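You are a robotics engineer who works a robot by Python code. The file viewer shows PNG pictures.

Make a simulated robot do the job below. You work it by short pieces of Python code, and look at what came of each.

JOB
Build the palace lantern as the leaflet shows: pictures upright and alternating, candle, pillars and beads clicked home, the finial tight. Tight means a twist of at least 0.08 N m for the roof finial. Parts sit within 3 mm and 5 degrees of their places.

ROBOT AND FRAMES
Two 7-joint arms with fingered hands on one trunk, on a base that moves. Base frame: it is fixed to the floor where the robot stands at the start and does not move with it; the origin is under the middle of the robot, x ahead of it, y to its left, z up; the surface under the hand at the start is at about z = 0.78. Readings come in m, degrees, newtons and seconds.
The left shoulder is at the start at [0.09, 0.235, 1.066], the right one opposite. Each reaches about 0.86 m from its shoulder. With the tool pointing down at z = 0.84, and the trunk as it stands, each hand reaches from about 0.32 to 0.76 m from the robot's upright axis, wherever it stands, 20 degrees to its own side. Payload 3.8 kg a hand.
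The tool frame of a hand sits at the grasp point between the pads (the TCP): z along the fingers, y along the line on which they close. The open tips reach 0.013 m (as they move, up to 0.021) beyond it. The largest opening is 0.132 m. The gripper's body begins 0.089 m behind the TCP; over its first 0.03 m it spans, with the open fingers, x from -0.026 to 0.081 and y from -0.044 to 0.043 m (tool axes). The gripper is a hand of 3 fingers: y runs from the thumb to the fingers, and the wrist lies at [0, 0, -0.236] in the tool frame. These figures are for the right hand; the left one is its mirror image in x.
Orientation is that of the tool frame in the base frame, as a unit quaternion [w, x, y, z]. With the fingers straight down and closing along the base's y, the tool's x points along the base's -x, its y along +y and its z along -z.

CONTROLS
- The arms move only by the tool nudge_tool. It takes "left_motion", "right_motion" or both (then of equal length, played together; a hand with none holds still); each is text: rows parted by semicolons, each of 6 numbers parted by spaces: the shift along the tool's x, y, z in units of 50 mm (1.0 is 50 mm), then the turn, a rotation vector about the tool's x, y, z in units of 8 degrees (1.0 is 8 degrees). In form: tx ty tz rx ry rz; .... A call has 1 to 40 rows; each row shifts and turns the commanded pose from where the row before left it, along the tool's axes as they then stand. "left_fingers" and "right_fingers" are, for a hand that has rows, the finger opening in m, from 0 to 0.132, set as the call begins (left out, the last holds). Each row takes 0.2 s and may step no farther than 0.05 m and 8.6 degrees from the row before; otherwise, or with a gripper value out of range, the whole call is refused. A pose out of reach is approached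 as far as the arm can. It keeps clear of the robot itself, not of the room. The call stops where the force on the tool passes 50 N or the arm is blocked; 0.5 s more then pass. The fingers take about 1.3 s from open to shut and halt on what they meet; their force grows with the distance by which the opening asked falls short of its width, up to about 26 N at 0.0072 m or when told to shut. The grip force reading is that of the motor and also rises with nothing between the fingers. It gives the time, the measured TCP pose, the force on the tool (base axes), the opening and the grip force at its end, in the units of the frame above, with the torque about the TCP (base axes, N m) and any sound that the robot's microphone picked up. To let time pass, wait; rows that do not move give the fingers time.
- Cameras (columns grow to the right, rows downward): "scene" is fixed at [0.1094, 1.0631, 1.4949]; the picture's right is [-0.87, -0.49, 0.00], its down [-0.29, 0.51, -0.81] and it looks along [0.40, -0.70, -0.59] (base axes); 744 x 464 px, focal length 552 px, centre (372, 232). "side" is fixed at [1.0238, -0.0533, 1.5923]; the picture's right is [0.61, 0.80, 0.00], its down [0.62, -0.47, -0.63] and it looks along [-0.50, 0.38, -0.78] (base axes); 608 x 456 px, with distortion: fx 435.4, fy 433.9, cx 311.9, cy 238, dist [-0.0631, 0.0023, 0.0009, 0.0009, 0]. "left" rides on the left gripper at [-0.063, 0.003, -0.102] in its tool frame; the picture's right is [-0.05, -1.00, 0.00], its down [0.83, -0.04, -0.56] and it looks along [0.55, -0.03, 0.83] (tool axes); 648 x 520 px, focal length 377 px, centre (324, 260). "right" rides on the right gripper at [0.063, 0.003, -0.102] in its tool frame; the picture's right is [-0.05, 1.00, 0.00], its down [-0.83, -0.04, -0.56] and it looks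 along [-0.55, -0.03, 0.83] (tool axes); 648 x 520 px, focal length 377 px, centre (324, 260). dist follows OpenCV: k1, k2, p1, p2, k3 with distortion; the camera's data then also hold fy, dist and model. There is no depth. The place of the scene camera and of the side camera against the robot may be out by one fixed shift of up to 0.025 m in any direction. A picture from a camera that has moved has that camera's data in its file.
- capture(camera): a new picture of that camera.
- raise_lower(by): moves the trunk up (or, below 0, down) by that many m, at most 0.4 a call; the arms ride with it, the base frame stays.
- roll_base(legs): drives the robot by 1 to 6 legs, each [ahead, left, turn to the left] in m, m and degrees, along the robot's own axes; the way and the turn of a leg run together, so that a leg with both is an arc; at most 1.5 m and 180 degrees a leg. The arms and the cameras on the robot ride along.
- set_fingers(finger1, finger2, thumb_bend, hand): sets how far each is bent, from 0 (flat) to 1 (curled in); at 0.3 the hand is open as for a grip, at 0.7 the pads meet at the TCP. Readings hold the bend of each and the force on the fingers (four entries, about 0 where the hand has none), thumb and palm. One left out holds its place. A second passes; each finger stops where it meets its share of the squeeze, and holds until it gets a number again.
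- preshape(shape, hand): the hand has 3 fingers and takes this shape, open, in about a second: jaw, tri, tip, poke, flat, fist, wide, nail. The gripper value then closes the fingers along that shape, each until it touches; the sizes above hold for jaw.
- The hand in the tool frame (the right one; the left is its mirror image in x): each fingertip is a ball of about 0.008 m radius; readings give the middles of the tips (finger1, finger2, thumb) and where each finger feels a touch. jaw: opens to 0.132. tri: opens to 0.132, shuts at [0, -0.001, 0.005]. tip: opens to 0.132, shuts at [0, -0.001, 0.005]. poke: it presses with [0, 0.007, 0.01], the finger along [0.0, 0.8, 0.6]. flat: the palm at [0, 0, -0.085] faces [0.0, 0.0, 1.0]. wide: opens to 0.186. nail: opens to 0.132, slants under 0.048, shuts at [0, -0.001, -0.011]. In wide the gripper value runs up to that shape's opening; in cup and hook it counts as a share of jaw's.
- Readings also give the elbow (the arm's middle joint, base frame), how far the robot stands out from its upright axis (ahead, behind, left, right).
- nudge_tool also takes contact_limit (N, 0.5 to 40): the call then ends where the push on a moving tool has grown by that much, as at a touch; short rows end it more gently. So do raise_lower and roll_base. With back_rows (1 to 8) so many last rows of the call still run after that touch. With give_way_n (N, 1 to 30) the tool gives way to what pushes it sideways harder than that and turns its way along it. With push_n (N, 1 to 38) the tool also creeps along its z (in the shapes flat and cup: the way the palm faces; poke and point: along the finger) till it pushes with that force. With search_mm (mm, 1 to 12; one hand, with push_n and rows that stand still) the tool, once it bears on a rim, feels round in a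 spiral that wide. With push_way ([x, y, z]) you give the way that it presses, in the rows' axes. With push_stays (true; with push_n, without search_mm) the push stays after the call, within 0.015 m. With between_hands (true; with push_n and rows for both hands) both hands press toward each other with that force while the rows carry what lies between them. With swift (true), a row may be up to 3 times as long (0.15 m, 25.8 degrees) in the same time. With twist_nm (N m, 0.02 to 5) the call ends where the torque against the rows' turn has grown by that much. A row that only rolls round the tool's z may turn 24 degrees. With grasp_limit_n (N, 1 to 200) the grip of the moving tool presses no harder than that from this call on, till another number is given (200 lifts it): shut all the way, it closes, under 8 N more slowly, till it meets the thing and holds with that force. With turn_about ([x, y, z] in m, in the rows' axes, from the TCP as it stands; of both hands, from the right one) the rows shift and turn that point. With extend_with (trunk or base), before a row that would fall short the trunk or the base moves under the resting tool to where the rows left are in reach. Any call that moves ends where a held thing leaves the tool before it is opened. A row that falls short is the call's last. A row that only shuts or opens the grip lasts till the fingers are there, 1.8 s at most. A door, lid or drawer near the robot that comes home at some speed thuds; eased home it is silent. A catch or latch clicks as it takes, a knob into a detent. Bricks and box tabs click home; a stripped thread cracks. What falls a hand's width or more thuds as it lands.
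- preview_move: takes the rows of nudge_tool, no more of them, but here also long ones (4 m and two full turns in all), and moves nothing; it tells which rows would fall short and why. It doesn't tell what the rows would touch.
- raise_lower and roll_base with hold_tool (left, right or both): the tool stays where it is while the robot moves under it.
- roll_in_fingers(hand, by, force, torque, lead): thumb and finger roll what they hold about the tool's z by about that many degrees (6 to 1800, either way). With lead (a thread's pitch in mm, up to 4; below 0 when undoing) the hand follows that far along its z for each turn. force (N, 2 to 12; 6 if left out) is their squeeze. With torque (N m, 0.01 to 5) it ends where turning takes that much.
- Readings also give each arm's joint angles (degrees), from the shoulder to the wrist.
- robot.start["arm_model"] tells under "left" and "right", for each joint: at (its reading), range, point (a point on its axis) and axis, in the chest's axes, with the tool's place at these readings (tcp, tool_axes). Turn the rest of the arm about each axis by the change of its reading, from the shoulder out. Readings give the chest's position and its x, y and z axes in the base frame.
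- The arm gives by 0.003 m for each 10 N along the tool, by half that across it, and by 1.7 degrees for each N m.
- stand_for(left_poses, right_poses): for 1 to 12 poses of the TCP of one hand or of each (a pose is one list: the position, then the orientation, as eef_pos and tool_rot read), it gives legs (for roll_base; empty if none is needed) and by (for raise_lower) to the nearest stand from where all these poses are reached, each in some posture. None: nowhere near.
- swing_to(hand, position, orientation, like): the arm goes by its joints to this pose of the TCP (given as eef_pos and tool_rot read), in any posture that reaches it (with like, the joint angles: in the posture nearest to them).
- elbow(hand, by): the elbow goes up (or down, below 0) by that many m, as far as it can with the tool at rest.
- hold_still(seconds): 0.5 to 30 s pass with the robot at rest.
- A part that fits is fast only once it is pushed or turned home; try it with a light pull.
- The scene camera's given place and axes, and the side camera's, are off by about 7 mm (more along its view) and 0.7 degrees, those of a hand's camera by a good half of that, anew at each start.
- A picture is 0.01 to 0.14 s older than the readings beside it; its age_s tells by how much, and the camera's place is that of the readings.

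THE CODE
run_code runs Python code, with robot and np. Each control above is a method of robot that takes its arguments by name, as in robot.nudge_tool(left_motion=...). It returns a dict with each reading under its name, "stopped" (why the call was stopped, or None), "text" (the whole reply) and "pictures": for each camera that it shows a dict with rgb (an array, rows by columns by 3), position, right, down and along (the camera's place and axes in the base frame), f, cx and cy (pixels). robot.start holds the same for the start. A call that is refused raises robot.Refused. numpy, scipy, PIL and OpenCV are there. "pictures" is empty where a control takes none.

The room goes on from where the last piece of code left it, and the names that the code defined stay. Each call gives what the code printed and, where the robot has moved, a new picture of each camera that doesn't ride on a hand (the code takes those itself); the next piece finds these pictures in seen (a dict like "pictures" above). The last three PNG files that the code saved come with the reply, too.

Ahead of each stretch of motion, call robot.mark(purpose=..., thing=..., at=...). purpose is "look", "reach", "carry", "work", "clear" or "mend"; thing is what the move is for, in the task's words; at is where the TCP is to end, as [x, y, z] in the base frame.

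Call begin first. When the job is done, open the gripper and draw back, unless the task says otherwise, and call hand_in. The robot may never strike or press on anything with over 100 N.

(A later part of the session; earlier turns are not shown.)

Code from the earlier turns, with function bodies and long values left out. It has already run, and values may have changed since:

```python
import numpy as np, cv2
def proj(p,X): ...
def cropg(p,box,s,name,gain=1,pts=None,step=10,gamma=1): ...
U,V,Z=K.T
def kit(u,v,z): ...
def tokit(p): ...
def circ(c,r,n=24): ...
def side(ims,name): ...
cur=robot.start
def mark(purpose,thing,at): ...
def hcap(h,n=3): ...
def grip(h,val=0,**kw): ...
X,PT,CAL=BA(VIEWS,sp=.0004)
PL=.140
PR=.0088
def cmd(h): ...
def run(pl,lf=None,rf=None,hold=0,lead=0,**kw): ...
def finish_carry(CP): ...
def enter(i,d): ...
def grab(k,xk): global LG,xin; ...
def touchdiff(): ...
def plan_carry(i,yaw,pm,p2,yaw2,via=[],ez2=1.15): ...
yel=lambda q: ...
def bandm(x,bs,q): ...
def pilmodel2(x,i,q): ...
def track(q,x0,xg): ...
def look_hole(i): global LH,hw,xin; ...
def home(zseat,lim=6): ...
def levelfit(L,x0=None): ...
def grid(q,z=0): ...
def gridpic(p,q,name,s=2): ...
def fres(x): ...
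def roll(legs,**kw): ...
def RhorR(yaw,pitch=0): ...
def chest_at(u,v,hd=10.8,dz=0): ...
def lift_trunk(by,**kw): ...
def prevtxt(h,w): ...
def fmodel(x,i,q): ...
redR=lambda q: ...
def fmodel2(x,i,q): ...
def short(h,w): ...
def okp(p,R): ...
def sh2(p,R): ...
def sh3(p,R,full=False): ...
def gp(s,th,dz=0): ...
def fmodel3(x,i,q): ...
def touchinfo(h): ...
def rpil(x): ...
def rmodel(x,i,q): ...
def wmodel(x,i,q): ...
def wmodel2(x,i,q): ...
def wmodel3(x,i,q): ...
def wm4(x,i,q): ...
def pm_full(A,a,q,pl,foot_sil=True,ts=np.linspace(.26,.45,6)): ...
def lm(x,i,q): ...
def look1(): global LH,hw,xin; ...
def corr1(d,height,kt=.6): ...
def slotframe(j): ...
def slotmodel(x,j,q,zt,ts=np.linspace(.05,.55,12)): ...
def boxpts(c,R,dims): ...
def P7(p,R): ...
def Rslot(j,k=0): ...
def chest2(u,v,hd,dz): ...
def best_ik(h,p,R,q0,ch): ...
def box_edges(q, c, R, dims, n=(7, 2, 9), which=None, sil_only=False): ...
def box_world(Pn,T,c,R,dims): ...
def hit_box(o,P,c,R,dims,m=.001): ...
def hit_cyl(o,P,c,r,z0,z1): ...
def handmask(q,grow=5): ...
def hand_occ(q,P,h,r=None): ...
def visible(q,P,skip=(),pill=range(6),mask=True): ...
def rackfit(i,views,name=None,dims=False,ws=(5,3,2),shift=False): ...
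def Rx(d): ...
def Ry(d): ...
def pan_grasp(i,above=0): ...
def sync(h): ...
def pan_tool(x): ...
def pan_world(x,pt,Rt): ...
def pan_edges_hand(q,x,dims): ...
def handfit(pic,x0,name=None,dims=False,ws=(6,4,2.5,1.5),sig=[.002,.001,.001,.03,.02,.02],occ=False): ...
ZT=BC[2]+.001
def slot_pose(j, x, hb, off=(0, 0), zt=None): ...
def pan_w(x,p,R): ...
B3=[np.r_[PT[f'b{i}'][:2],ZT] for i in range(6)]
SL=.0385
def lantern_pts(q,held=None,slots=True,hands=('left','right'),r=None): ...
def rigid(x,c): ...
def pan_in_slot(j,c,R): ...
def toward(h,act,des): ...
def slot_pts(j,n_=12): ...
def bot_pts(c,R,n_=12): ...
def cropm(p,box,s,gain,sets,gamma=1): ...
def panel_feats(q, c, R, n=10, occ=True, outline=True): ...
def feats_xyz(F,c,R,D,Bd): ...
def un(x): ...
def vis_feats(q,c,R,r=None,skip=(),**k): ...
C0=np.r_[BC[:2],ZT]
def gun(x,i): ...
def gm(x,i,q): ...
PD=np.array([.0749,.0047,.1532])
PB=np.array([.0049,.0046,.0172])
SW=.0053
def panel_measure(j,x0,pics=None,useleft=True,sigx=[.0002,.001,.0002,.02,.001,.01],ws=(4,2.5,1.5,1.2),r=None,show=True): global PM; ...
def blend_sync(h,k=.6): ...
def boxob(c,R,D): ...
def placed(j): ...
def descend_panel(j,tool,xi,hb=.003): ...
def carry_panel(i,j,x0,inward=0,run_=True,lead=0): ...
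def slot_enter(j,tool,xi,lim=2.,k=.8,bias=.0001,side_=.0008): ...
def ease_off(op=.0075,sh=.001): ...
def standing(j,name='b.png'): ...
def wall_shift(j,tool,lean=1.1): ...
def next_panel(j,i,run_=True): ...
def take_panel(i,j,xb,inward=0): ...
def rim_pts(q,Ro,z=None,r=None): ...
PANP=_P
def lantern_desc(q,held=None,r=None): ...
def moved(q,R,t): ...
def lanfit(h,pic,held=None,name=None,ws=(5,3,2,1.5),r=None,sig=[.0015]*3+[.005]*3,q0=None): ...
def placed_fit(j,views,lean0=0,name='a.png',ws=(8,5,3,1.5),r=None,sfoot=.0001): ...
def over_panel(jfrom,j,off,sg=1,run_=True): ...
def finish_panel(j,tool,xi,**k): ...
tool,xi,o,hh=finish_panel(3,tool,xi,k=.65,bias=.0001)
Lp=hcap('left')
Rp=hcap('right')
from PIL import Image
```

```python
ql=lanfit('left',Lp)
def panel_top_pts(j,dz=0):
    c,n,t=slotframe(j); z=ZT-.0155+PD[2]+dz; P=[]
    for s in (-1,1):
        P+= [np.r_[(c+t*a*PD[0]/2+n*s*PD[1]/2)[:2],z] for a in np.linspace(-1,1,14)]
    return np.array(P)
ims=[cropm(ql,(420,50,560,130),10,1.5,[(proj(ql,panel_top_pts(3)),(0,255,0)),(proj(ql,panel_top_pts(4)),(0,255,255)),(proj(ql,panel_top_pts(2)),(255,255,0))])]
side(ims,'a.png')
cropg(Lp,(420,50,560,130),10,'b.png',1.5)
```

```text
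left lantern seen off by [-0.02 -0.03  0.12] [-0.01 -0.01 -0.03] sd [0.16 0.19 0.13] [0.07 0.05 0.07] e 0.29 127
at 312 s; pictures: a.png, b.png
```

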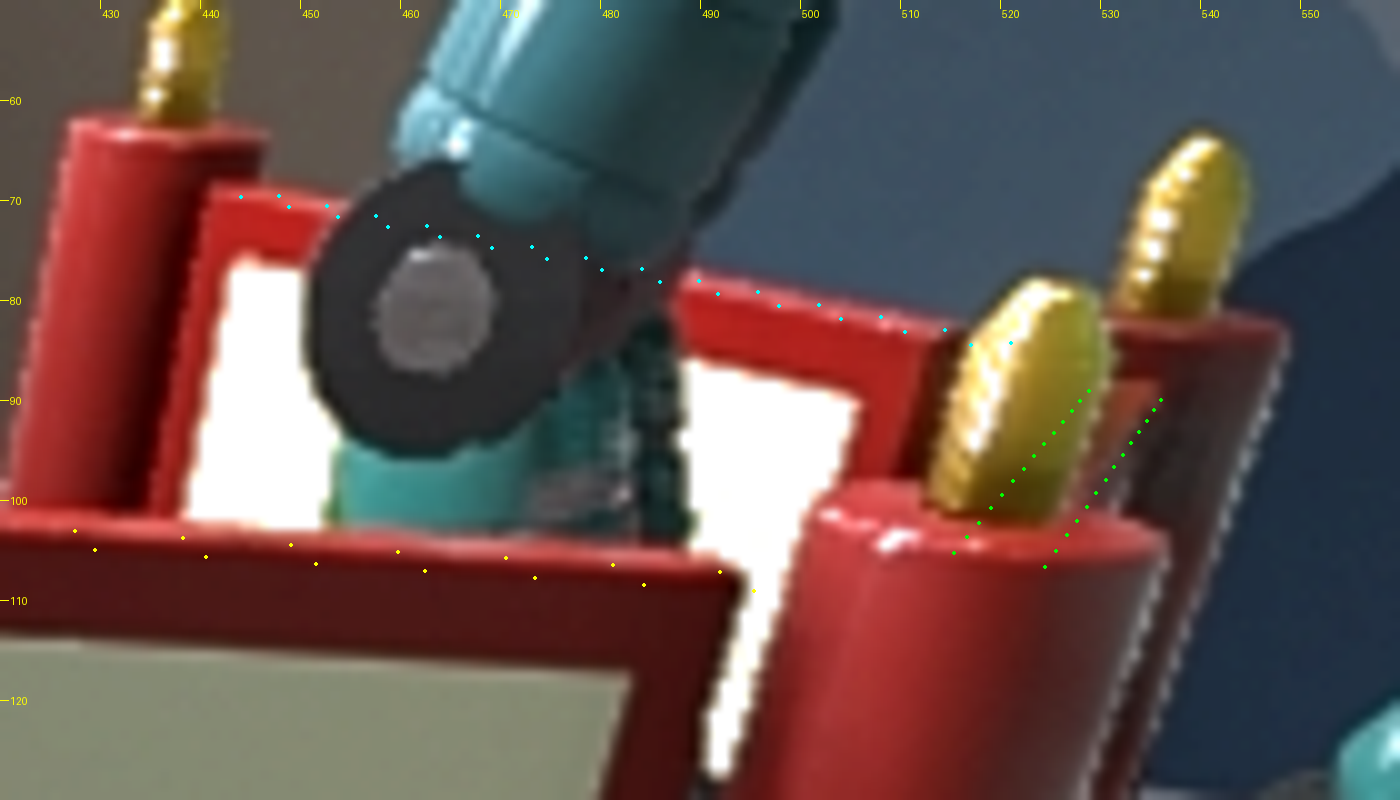

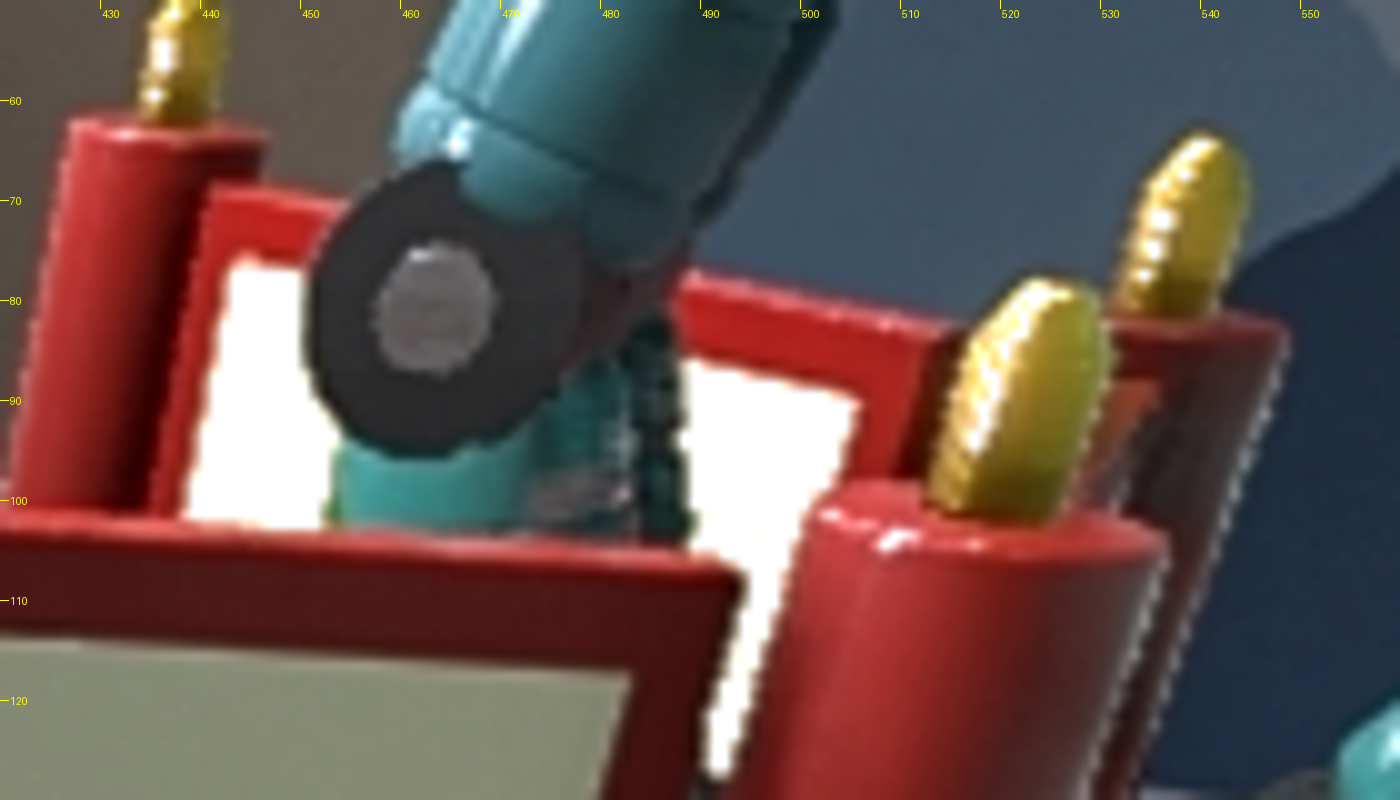

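```python
next_panel(3,3,run_=False)
p,R=pan_grasp(3); print(tokit(p))
print(tokit(PANP[3][0]),PANP[3][1].round(3))
```

```text
16 every row is in reach
least clearance (23, 'pil5')
[0.7952 0.095  0.908 ]
[0.795 0.095 0.948] [[-0.187 -0.982  0.   ]
 [ 0.982 -0.187  0.   ]
 [ 0.     0.     1.   ]]
at 312 s; pictures: scene, side
```

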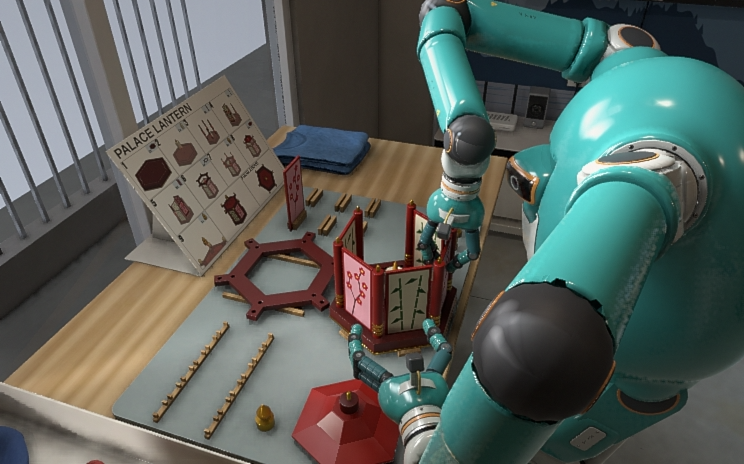

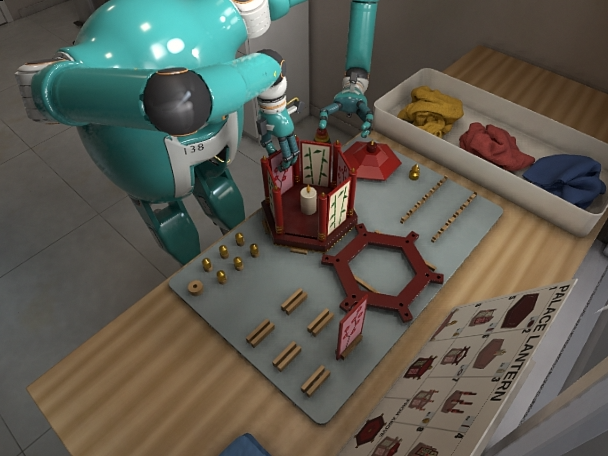

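```python
pc,Rc=cmd('right'); p,R=pan_grasp(3)
x0=np.array([0,.0003,.004,np.radians(4.1),-.008,-.01])
pT,RT=slot_pose(5,x0,.163)
up=np.r_[pc[:2],1.003]; hv=np.r_[p[:2],.985]
for inw in (.03,.05,.08):
    p1=np.r_[p[:2],p[2]+.158]-U*inw
    w=[(up,Rc,.04),(hv,R),(p,R),(p+[0,0,.028],R),(p1,R),(pT+[0,0,.012],RT)]
    print(inw,prevtxt('right',w))
print(tokit(pT))
```

```text
0.03 (25, 'every row is in reach')
0.05 (26, 'every row is in reach')
0.08 (26, 'every row is in reach')
[0.5436 0.2268 1.0982]
at 312 s; pictures: scene, side
```

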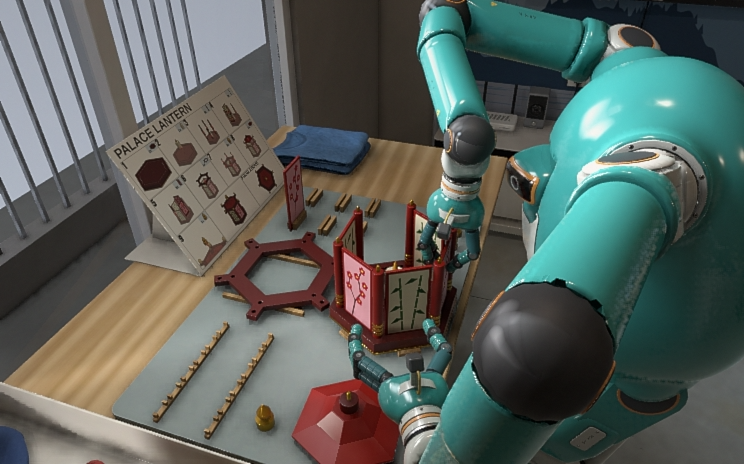

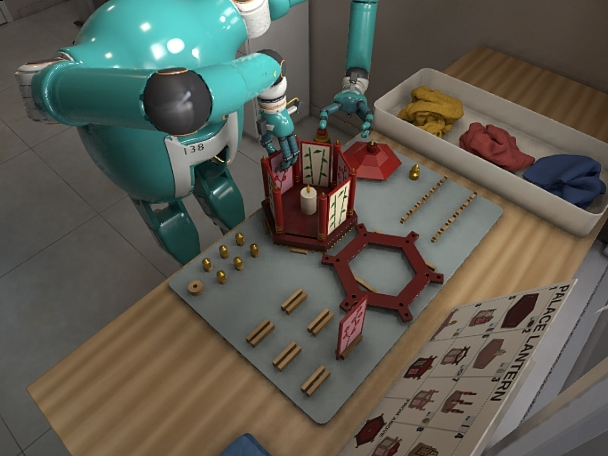

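```python
r=next_panel(3,3)
pic=hcap('right')
xb=handfit(pic,np.array([0,-.0005,.004,np.radians(3.4),0,0]),'a.png',False,ws=(14,8,4,2,1.5),sig=[.002,.002,.0005,.02,.003,.02])
```

```text
16 every row is in reach
least clearance (23, 'pil5')
t 316.1 stopped: 
  right kit [0.7947 0.0965 0.9082] F [0.5, 0.5, 0.3] T [-0.01, -0.02, 0.0] open 0.0225 grip 0.1 q [101, 24, -84, 35, 97, -80, 31]
   lag right [-0.6  1.5  0.2] [ 0.17 -0.03 -0.08]
in hand mm [ 0.7  -0.4   3.27] deg [ 3.25 -0.32  0.07] dims [ 74.9   4.7 153.2] sd [0.11 0.08 0.15] [0.08 0.06 0.11] e 0.23 50
at 316 s; pictures: scene, side, a.png
```

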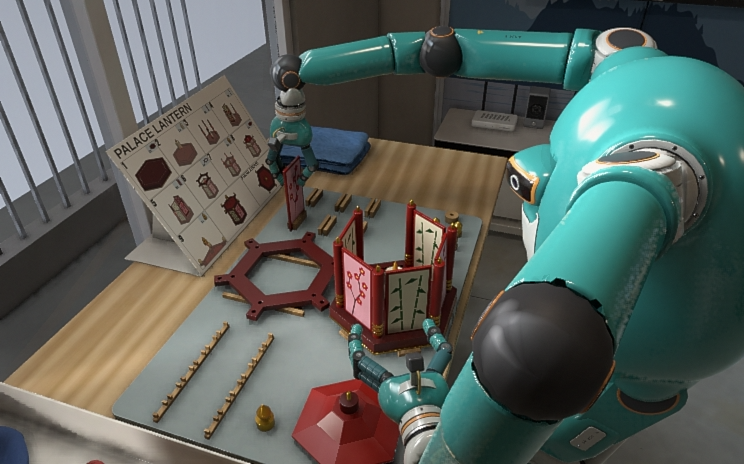

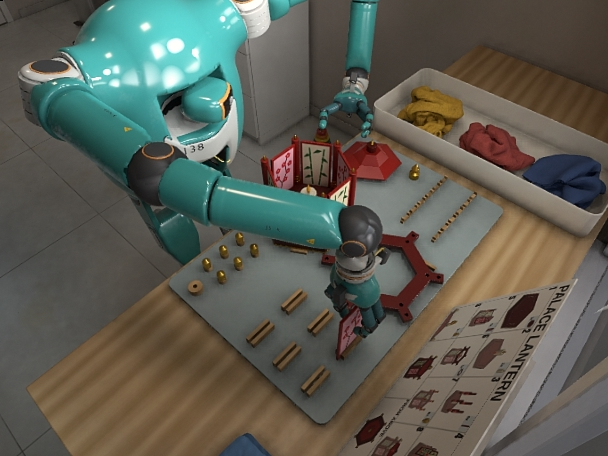

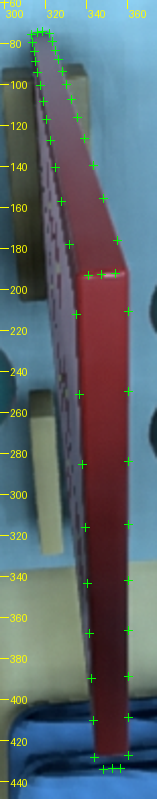

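```python
Lp=hcap('left'); S1=seen['scene']; S2=seen['side']
cropg(S1,(270,150,480,345),7,'a.png',1.3)
cropg(S2,(250,130,400,370),5,'b.png',1.3)
cropg(Lp,(220,30,580,330),4,'c.png',1.3)
```

```text
at 316 s; pictures: a.png, b.png, c.png
```

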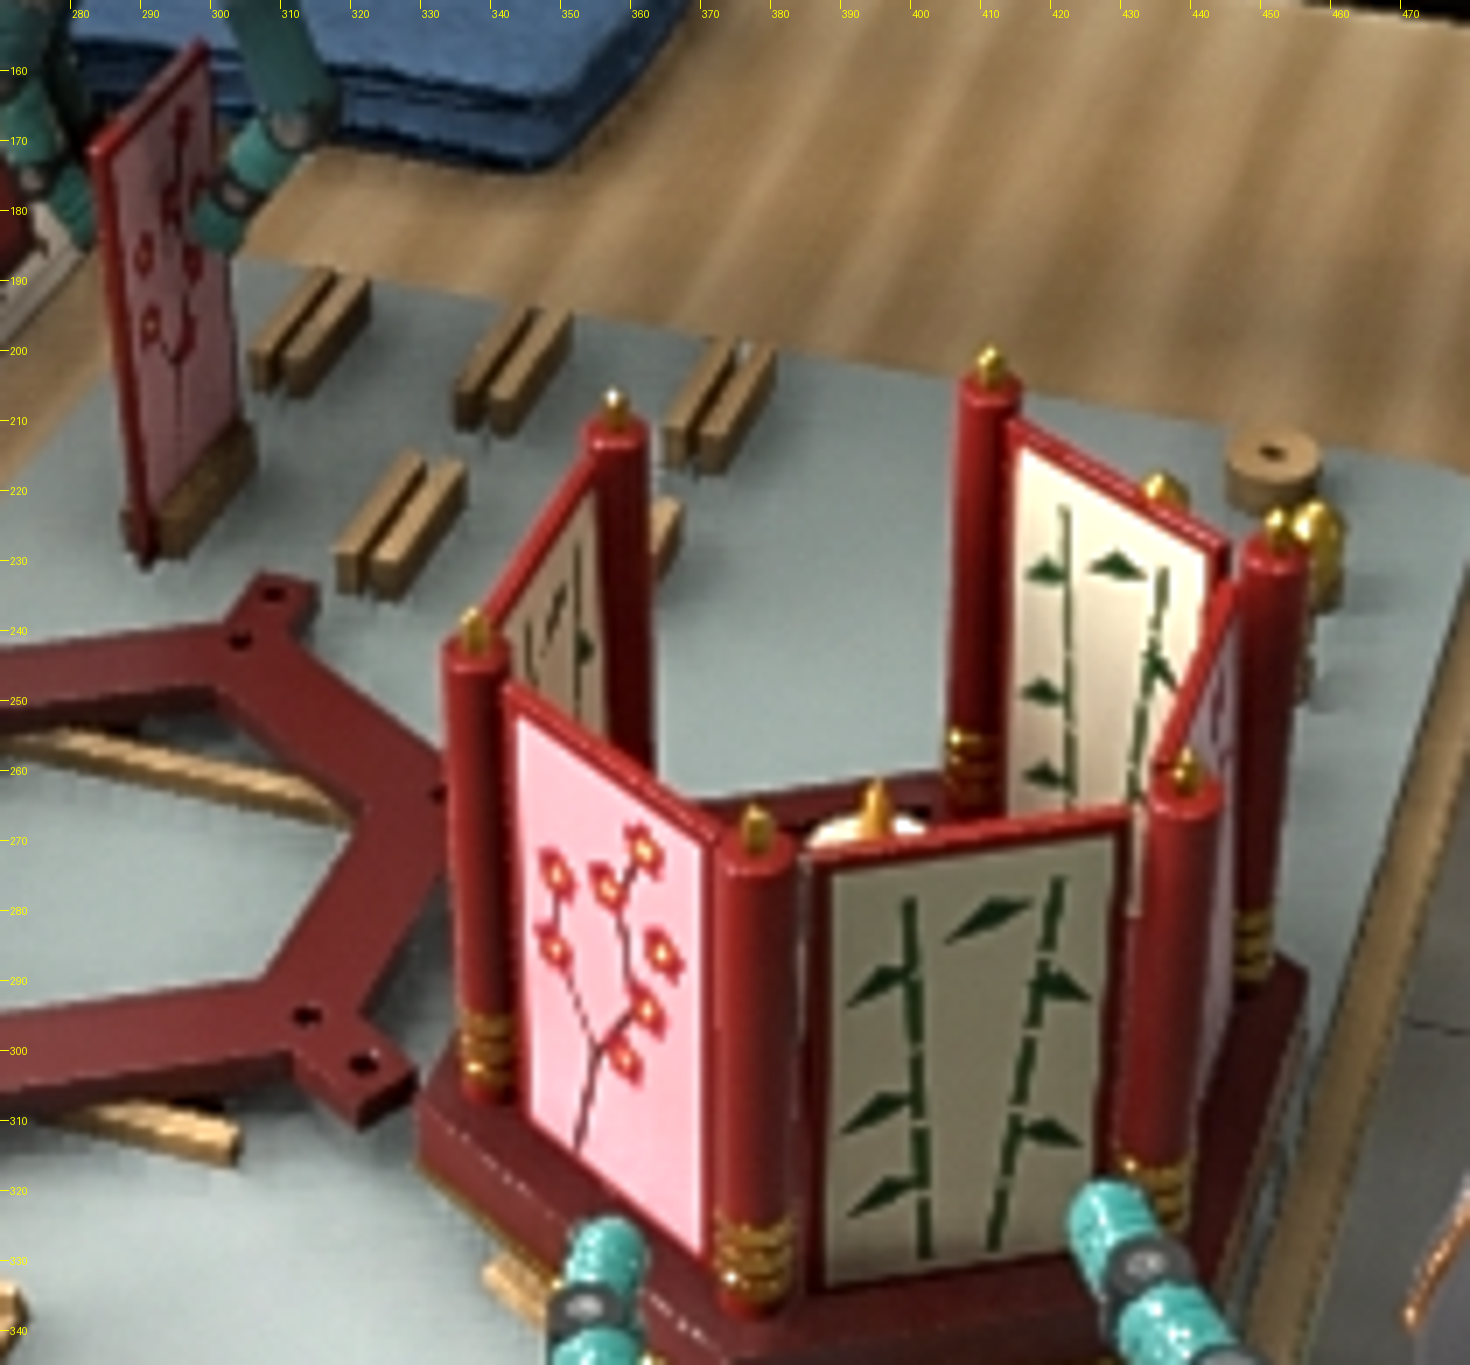

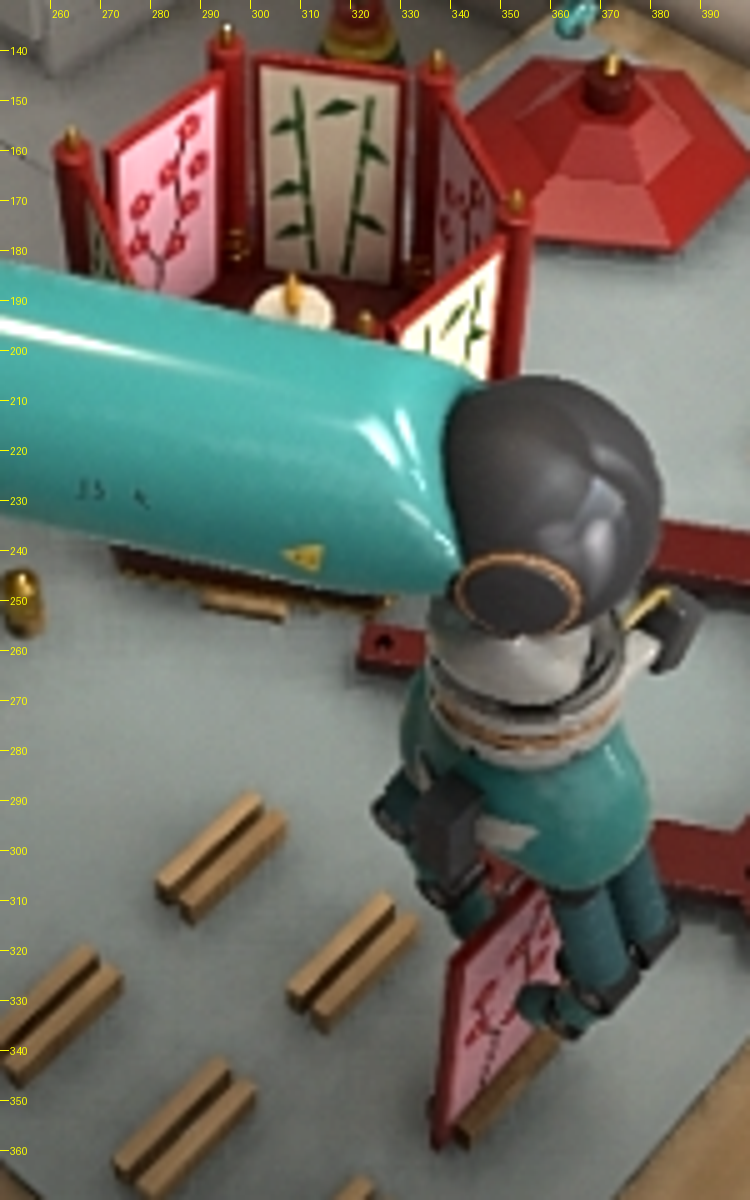

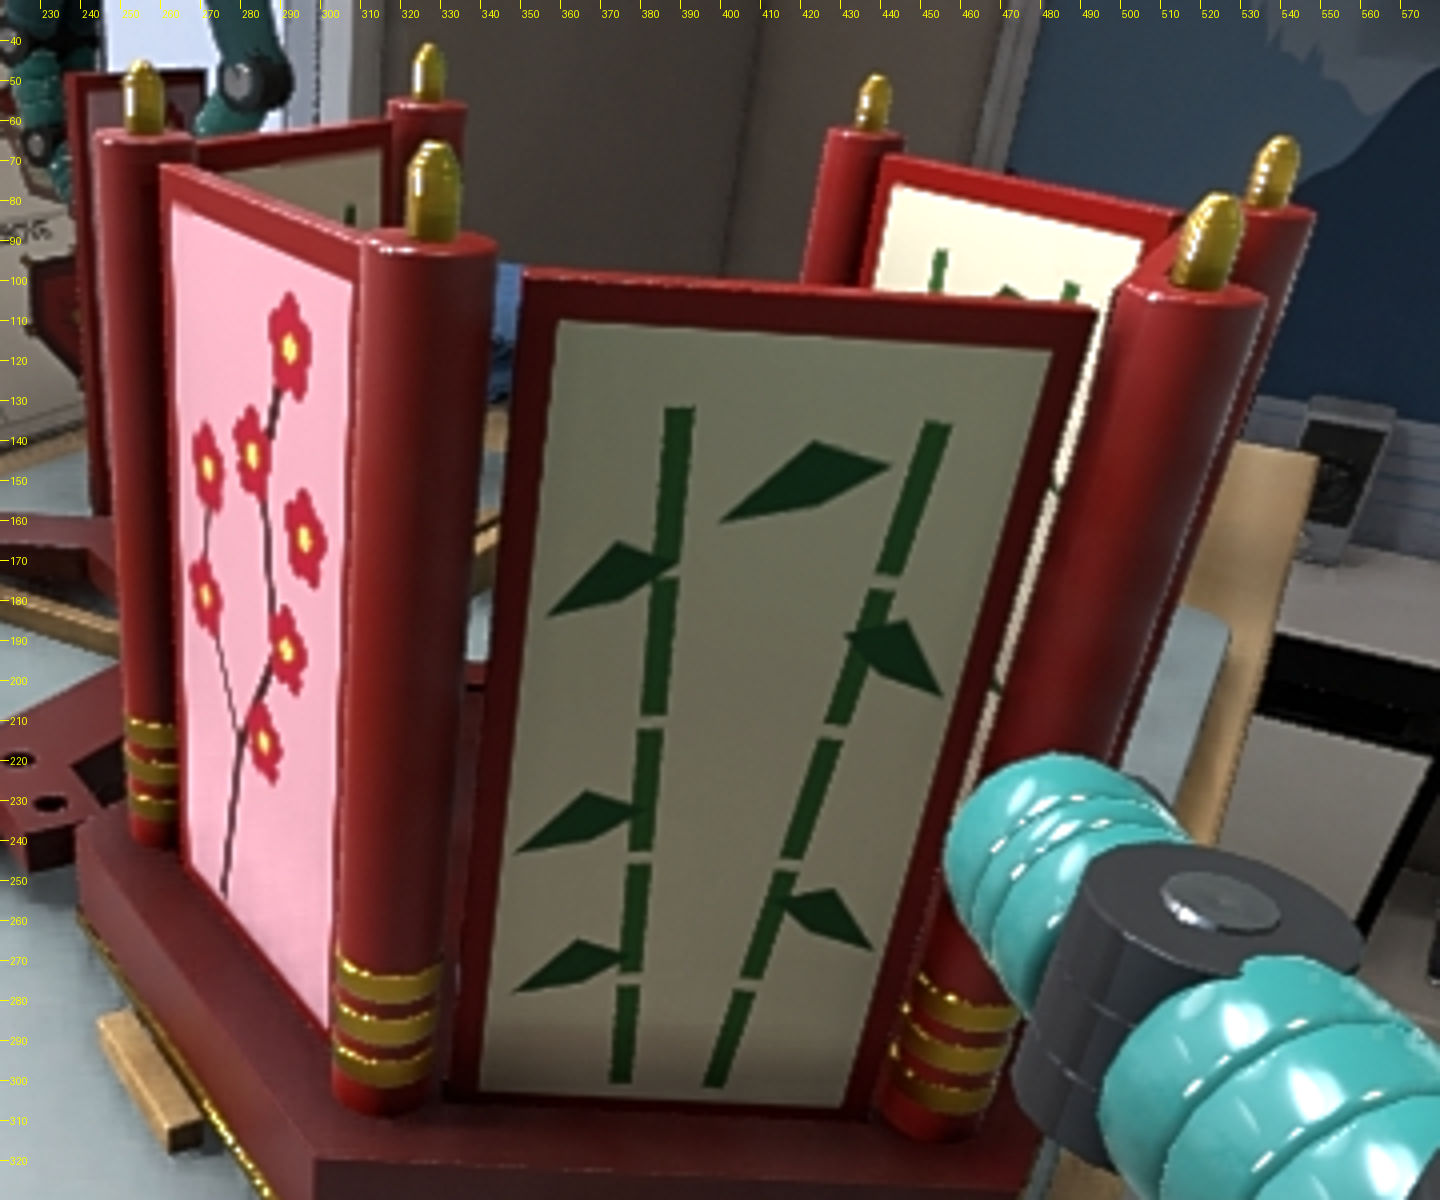

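```python
r=grip('right',0); touchinfo('right')
xc=xb.copy(); xc[1]=.0003; xc[3]=np.radians(4.1); xc[4]-=.008; xc[5]=-.01; xc[2]-=.0005
r=carry_panel(3,5,xc,.05,lead=1 if cur['right_finger forces'][4]<18 else 0); touchinfo('right')
pic=hcap('right')
xc=handfit(pic,xc,'c.png',False,ws=(8,4,2,1.2),sig=[1e-6,.002,1e-6,.03,1e-5,.02])
tool,xi,o=panel_measure(5,xc,sigx=[.0005,.001,.0005,.03,.002,.01],ws=(6,4,2.5,1.5,1.2))
```

```text
t 317.6 stopped: 
  right kit [0.7947 0.0964 0.9084] F [-0.06, -0.2, 0.38] T [0.03, -0.03, -0.03] open 0.0018 grip 26.0 q [101, 24, -84, 35, 97, -80, 31]
right open 0.0018 forces [9.1, 8.1, 0.1, 0.0, 17.0, 0.1] 
 tips [[11.6, 8.0, 5.0], [-11.8, 8.4, 4.4], [0.1, -9.0, 4.1]] 
 touch [[11.1, 2.3, 4.9], [-12.1, 3.1, 4.3], [0.1, -3.1, 4.3]]
15 every row is in reach
least clearance: panel (13, 'pil4') hand (113, 'pil4')
t 321.1 stopped: 
  right kit [0.542  0.2278 1.0974] F [-0.7, 0.1, 0.4] T [0.02, 0.0, 0.02] open 0.0014 grip 26.5 q [130, 36, -85, 95, 116, -87, 144]
   lag right [-1.   1.4  0.4] [-0.27 -0.41  0.18]
right open 0.0014 forces [12.2, 11.1, 0.1, 0.0, 23.4, 0.0] 
 tips [[12.6, 6.9, 5.3], [-11.7, 7.2, 3.4], [-0.1, -7.8, 3.2]] 
 touch [[10.8, 2.0, 4.9], [-11.9, 2.3, 4.1], [0.2, -3.4, 3.3]]
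in hand mm [0.7  0.15 2.77] deg [ 3.78 -0.78 -0.61] dims [ 74.9   4.7 153.2] sd [0.   0.05 0.  ] [0.05 0.   0.09] e 0.14 50
right lantern seen off by [ 1.19 -0.6   2.75] [ 0.09 -0.15  0.01] sd [0.17 0.19 0.38] [0.09 0.09 0.05] e 0.33 108
left lantern seen off by [-0.01 -0.06  0.09] [ 0.01 -0.03 -0.05] sd [0.18 0.19 0.11] [0.06 0.05 0.09] e 0.31 129
panel: along, across, up [  0.24   1.86 159.07] lean along, across, yaw [-0.71  0.69  0.23] | in hand [ 0.05  0.18  5.26  4.   -0.19 -0.64] e 0.23 [94, 28]
at 321 s; pictures: scene, side, c.png, b.png, a.png
```

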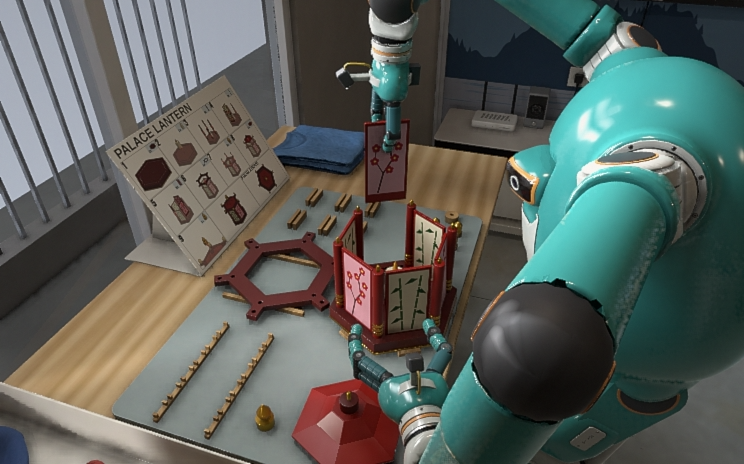

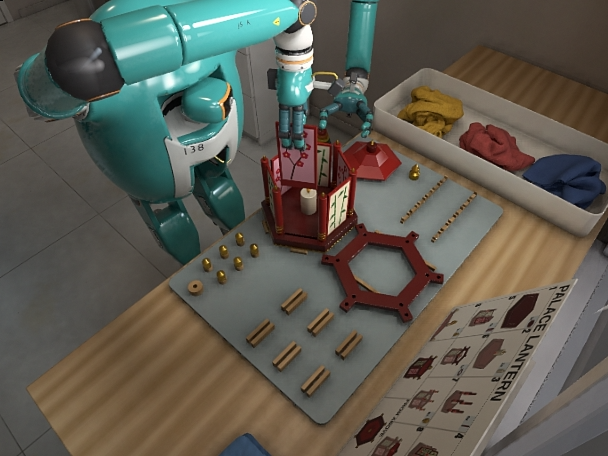

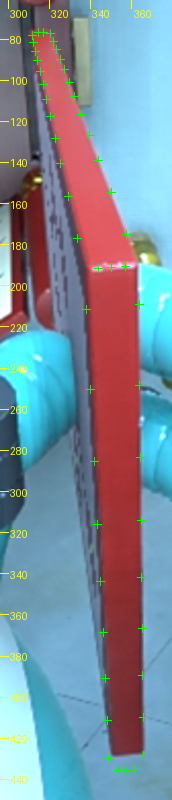

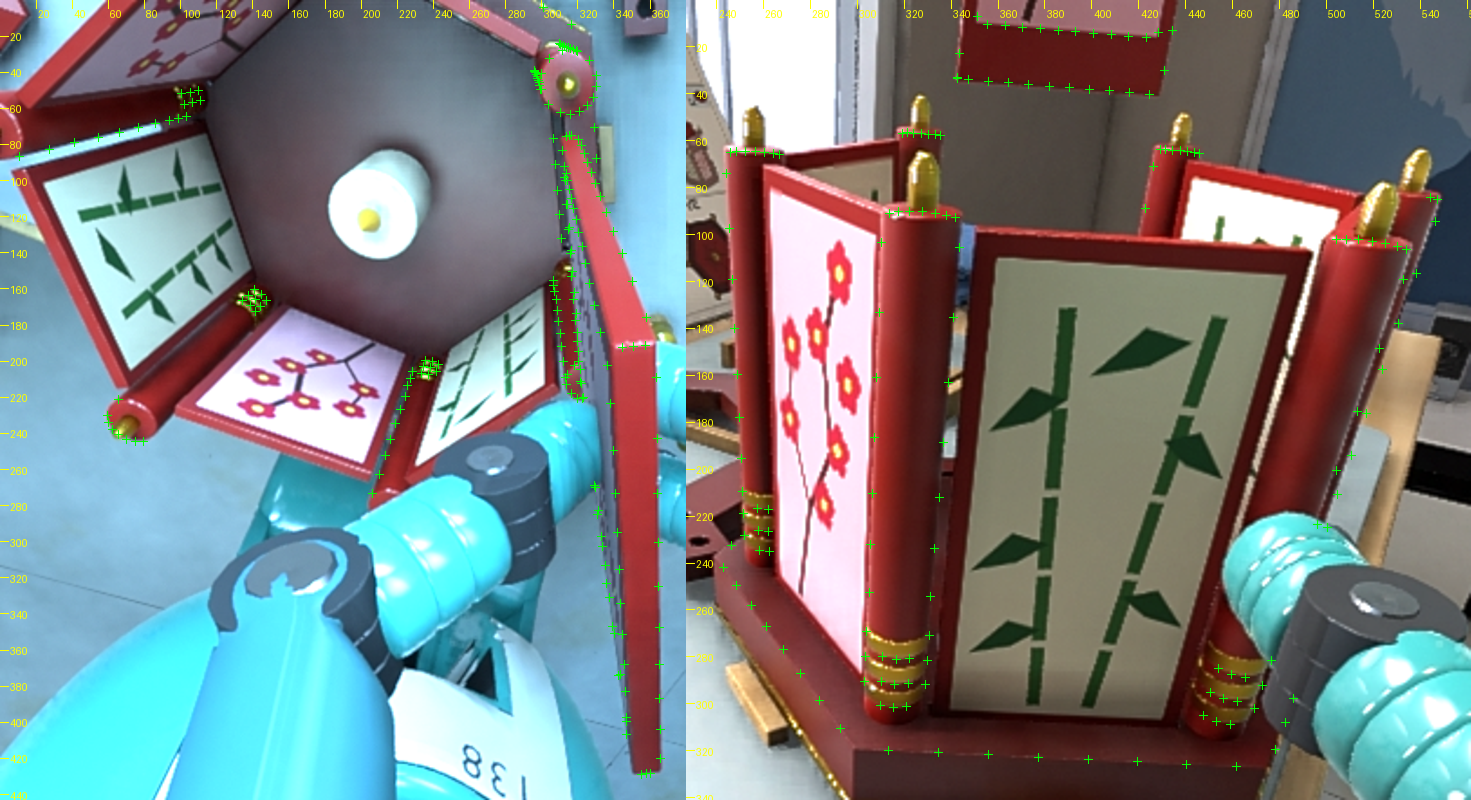

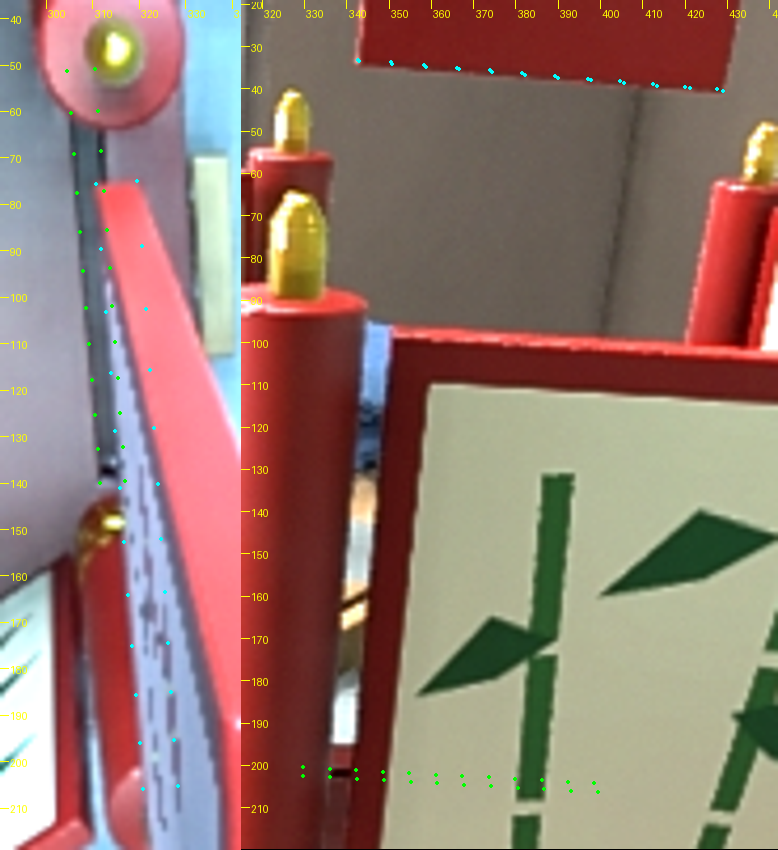

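```python
PMtop=dict(PM)
r=descend_panel(5,tool,xi)
tool,xi,o=panel_measure(5,xi)
```

```text
t 323.2 stopped: 
  right kit [0.5462 0.2253 0.9419] F [0.76, -0.17, -0.55] T [-0.01, 0.0, 0.03] open 0.0011 grip 25.8 q [116, 32, -94, 100, 102, -74, 150]
   lag right [0.6 1.2 1. ] [ 0.01 -0.25 -0.01]
right lantern seen off by [ 0.03 -1.74  3.37] [-0.18 -0.18  1.07] sd [0.14 0.19 0.18] [0.06 0.06 0.1 ] e 0.24 56
left lantern seen off by [-0.23 -0.22 -0.  ] [ 0.01 -0.02 -0.21] sd [0.16 0.19 0.11] [0.06 0.06 0.08] e 0.27 129
panel: along, across, up [1.28 0.37 1.92] lean along, across, yaw [-0.01 -0.9  -0.91] | in hand [ 0.42  0.07  5.09  4.19 -0.21 -0.98] e 0.22 [57, 27]
at 323 s; pictures: scene, side, b.png, a.png
```

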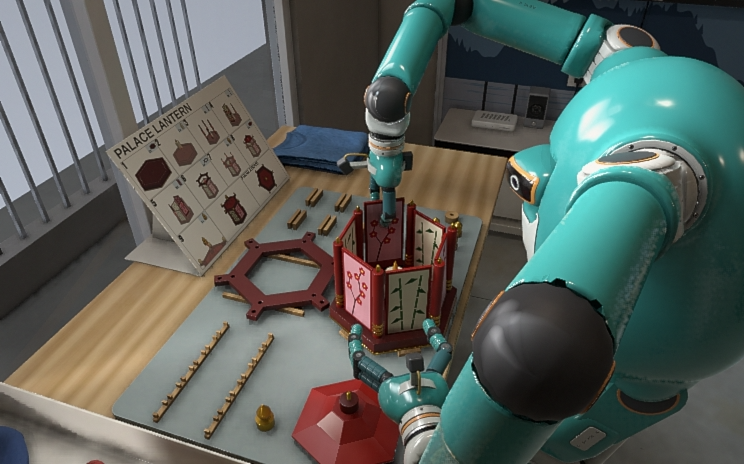

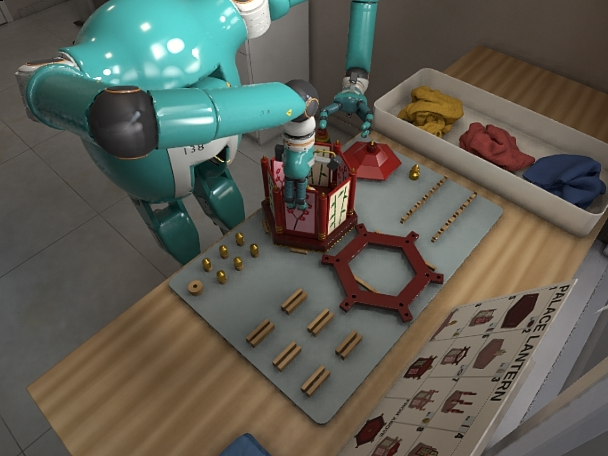

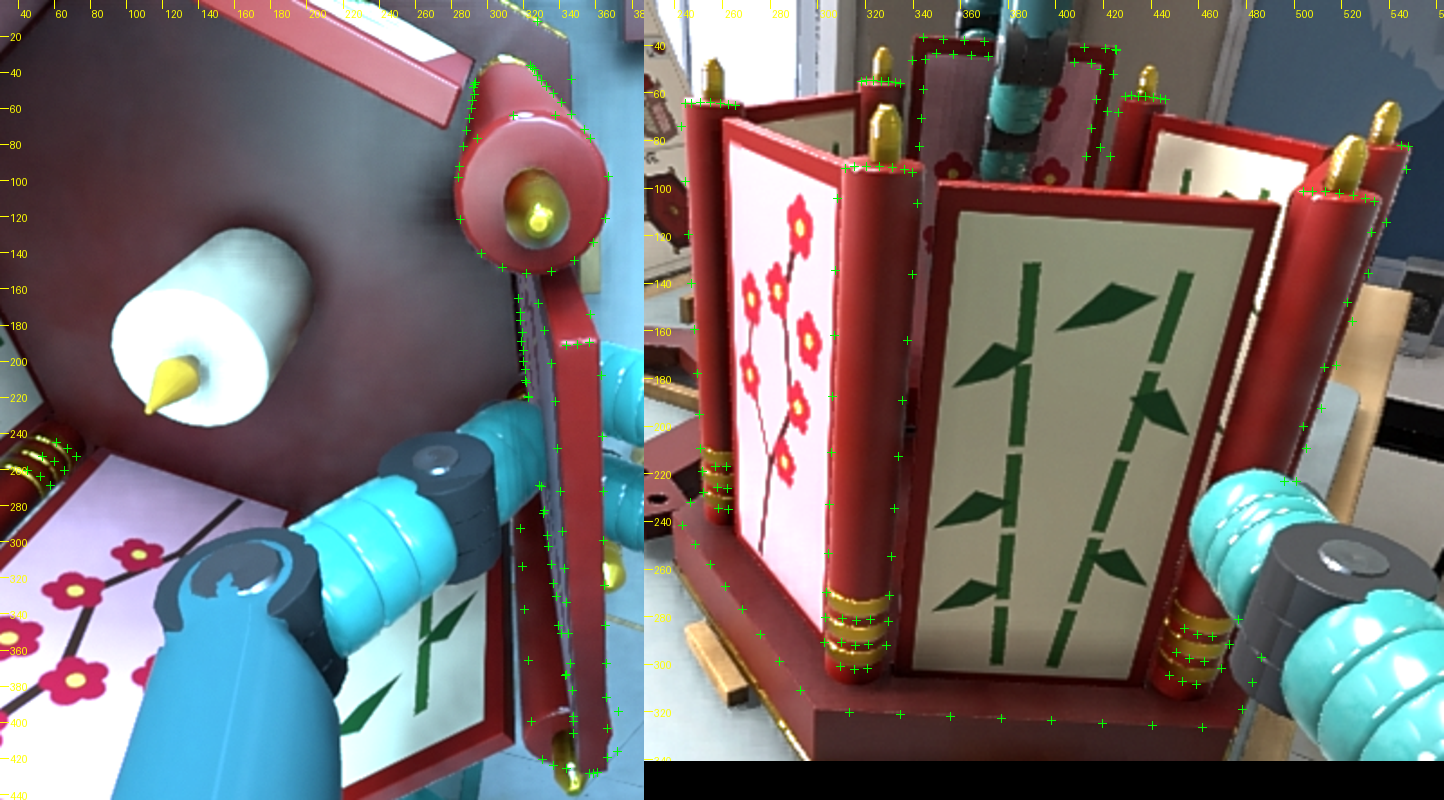

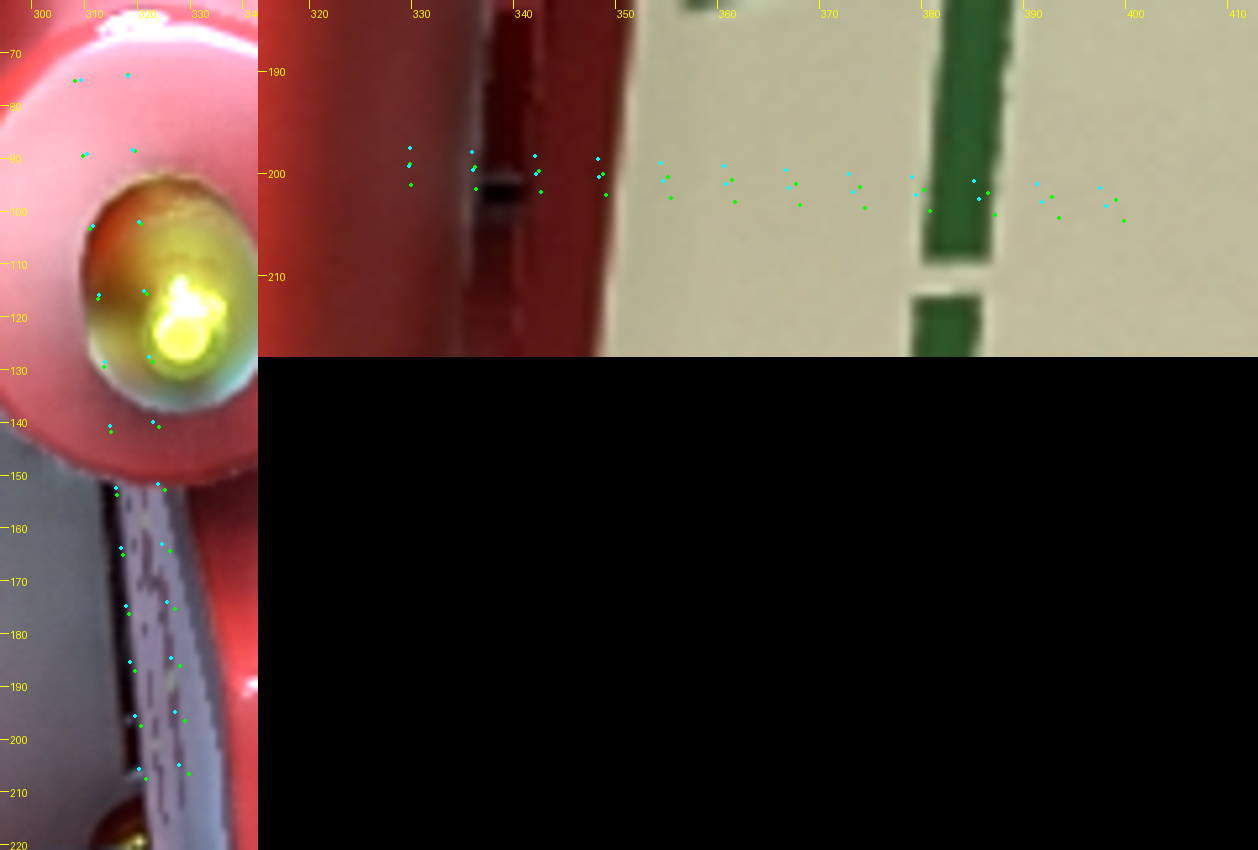

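```python
qr=CAL('right',PM['right'])
xo=np.r_[kit(1.19e-3,-.6e-3,2.75e-3),np.radians(kit(.09,-.15,.01))]
q0=moved(qr,*rigid(xo,C0))
def lant_over(q):
    P=[]
    for i in (4,5):
        c=np.r_[B3[i][:2],.9626]; P.append(circ(c,.0087)[0] if isinstance(circ(c,.0087),tuple) else circ(c,.0087))
    return np.concatenate(P)
q1=lanfit('right',PM['right'],pan_world(xi,*q0['tool']),'b.png',ws=(6,4,2.5,1.5),sig=[.0015]*3+[.002]*3,q0=q0)
```

```text
right lantern seen off by [-0.45  1.66  0.73] [ 0.45  0.07 -0.03] sd [0.12 0.29 0.18] [0.1  0.05 0.1 ] e 0.46 51
at 323 s; pictures: b.png
```

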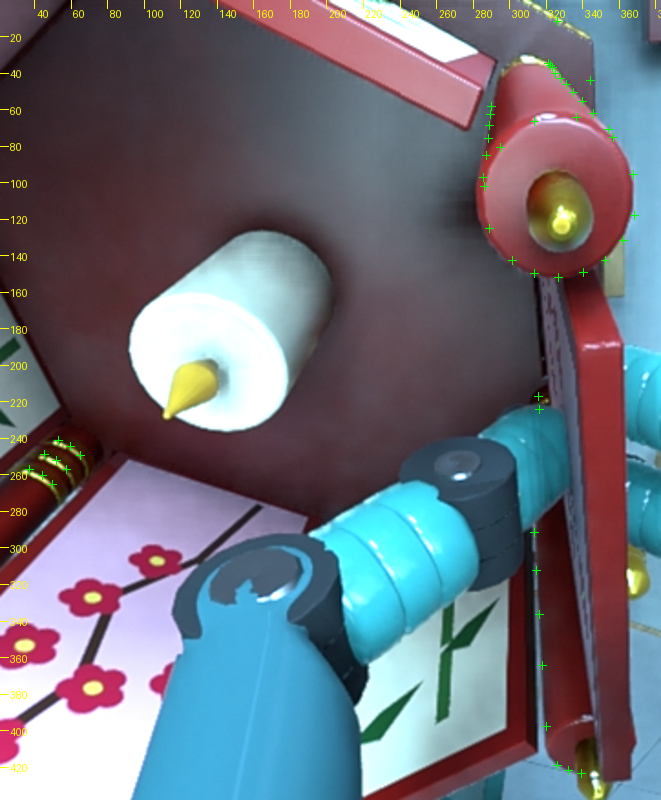

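```python
print(SW,SL,PL,PR,PD,PB)
im=PM['right']['rgb'].astype(float)
for y in (155,165,175,185,195,202):
    print(y,' '.join(f'{x}:{im[y-1:y+2,x].mean():.0f}' for x in range(310,325)))
cropg(PM['right'],(270,20,390,240),6,'a.png',1.5)
cropg(PM['right'],(300,370,390,450),10,'b.png',1.5)
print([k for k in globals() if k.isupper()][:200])
```

```text
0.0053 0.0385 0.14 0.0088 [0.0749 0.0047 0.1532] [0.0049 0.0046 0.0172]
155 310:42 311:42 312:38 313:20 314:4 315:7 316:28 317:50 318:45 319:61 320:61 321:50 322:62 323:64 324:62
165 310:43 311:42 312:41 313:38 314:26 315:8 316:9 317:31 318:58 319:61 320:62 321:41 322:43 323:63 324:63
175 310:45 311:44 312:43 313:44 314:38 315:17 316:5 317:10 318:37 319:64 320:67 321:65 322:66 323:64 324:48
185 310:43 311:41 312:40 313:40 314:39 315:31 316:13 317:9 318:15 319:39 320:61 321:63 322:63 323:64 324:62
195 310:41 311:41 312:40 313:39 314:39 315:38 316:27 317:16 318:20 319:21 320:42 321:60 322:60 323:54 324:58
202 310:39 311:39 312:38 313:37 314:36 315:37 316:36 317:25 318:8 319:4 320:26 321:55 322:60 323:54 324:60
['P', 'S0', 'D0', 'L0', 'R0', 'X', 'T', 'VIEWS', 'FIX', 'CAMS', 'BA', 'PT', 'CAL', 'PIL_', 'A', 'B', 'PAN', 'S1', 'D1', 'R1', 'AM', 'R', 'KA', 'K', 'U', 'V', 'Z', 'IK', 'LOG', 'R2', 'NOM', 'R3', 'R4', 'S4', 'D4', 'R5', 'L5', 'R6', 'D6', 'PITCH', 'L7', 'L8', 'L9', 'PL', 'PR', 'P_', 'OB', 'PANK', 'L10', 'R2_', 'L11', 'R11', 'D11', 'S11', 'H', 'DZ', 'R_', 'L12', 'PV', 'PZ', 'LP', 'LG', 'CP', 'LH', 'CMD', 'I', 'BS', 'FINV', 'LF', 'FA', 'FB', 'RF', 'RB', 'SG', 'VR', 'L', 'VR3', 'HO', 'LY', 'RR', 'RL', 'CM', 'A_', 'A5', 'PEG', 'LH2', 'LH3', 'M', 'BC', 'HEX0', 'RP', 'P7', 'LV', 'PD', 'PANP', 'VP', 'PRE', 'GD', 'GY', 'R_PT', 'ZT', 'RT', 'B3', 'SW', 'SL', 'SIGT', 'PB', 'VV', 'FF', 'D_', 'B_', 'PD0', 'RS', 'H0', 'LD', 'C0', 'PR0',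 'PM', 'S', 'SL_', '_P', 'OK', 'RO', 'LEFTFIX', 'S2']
at 323 s; pictures: a.png, b.png
```

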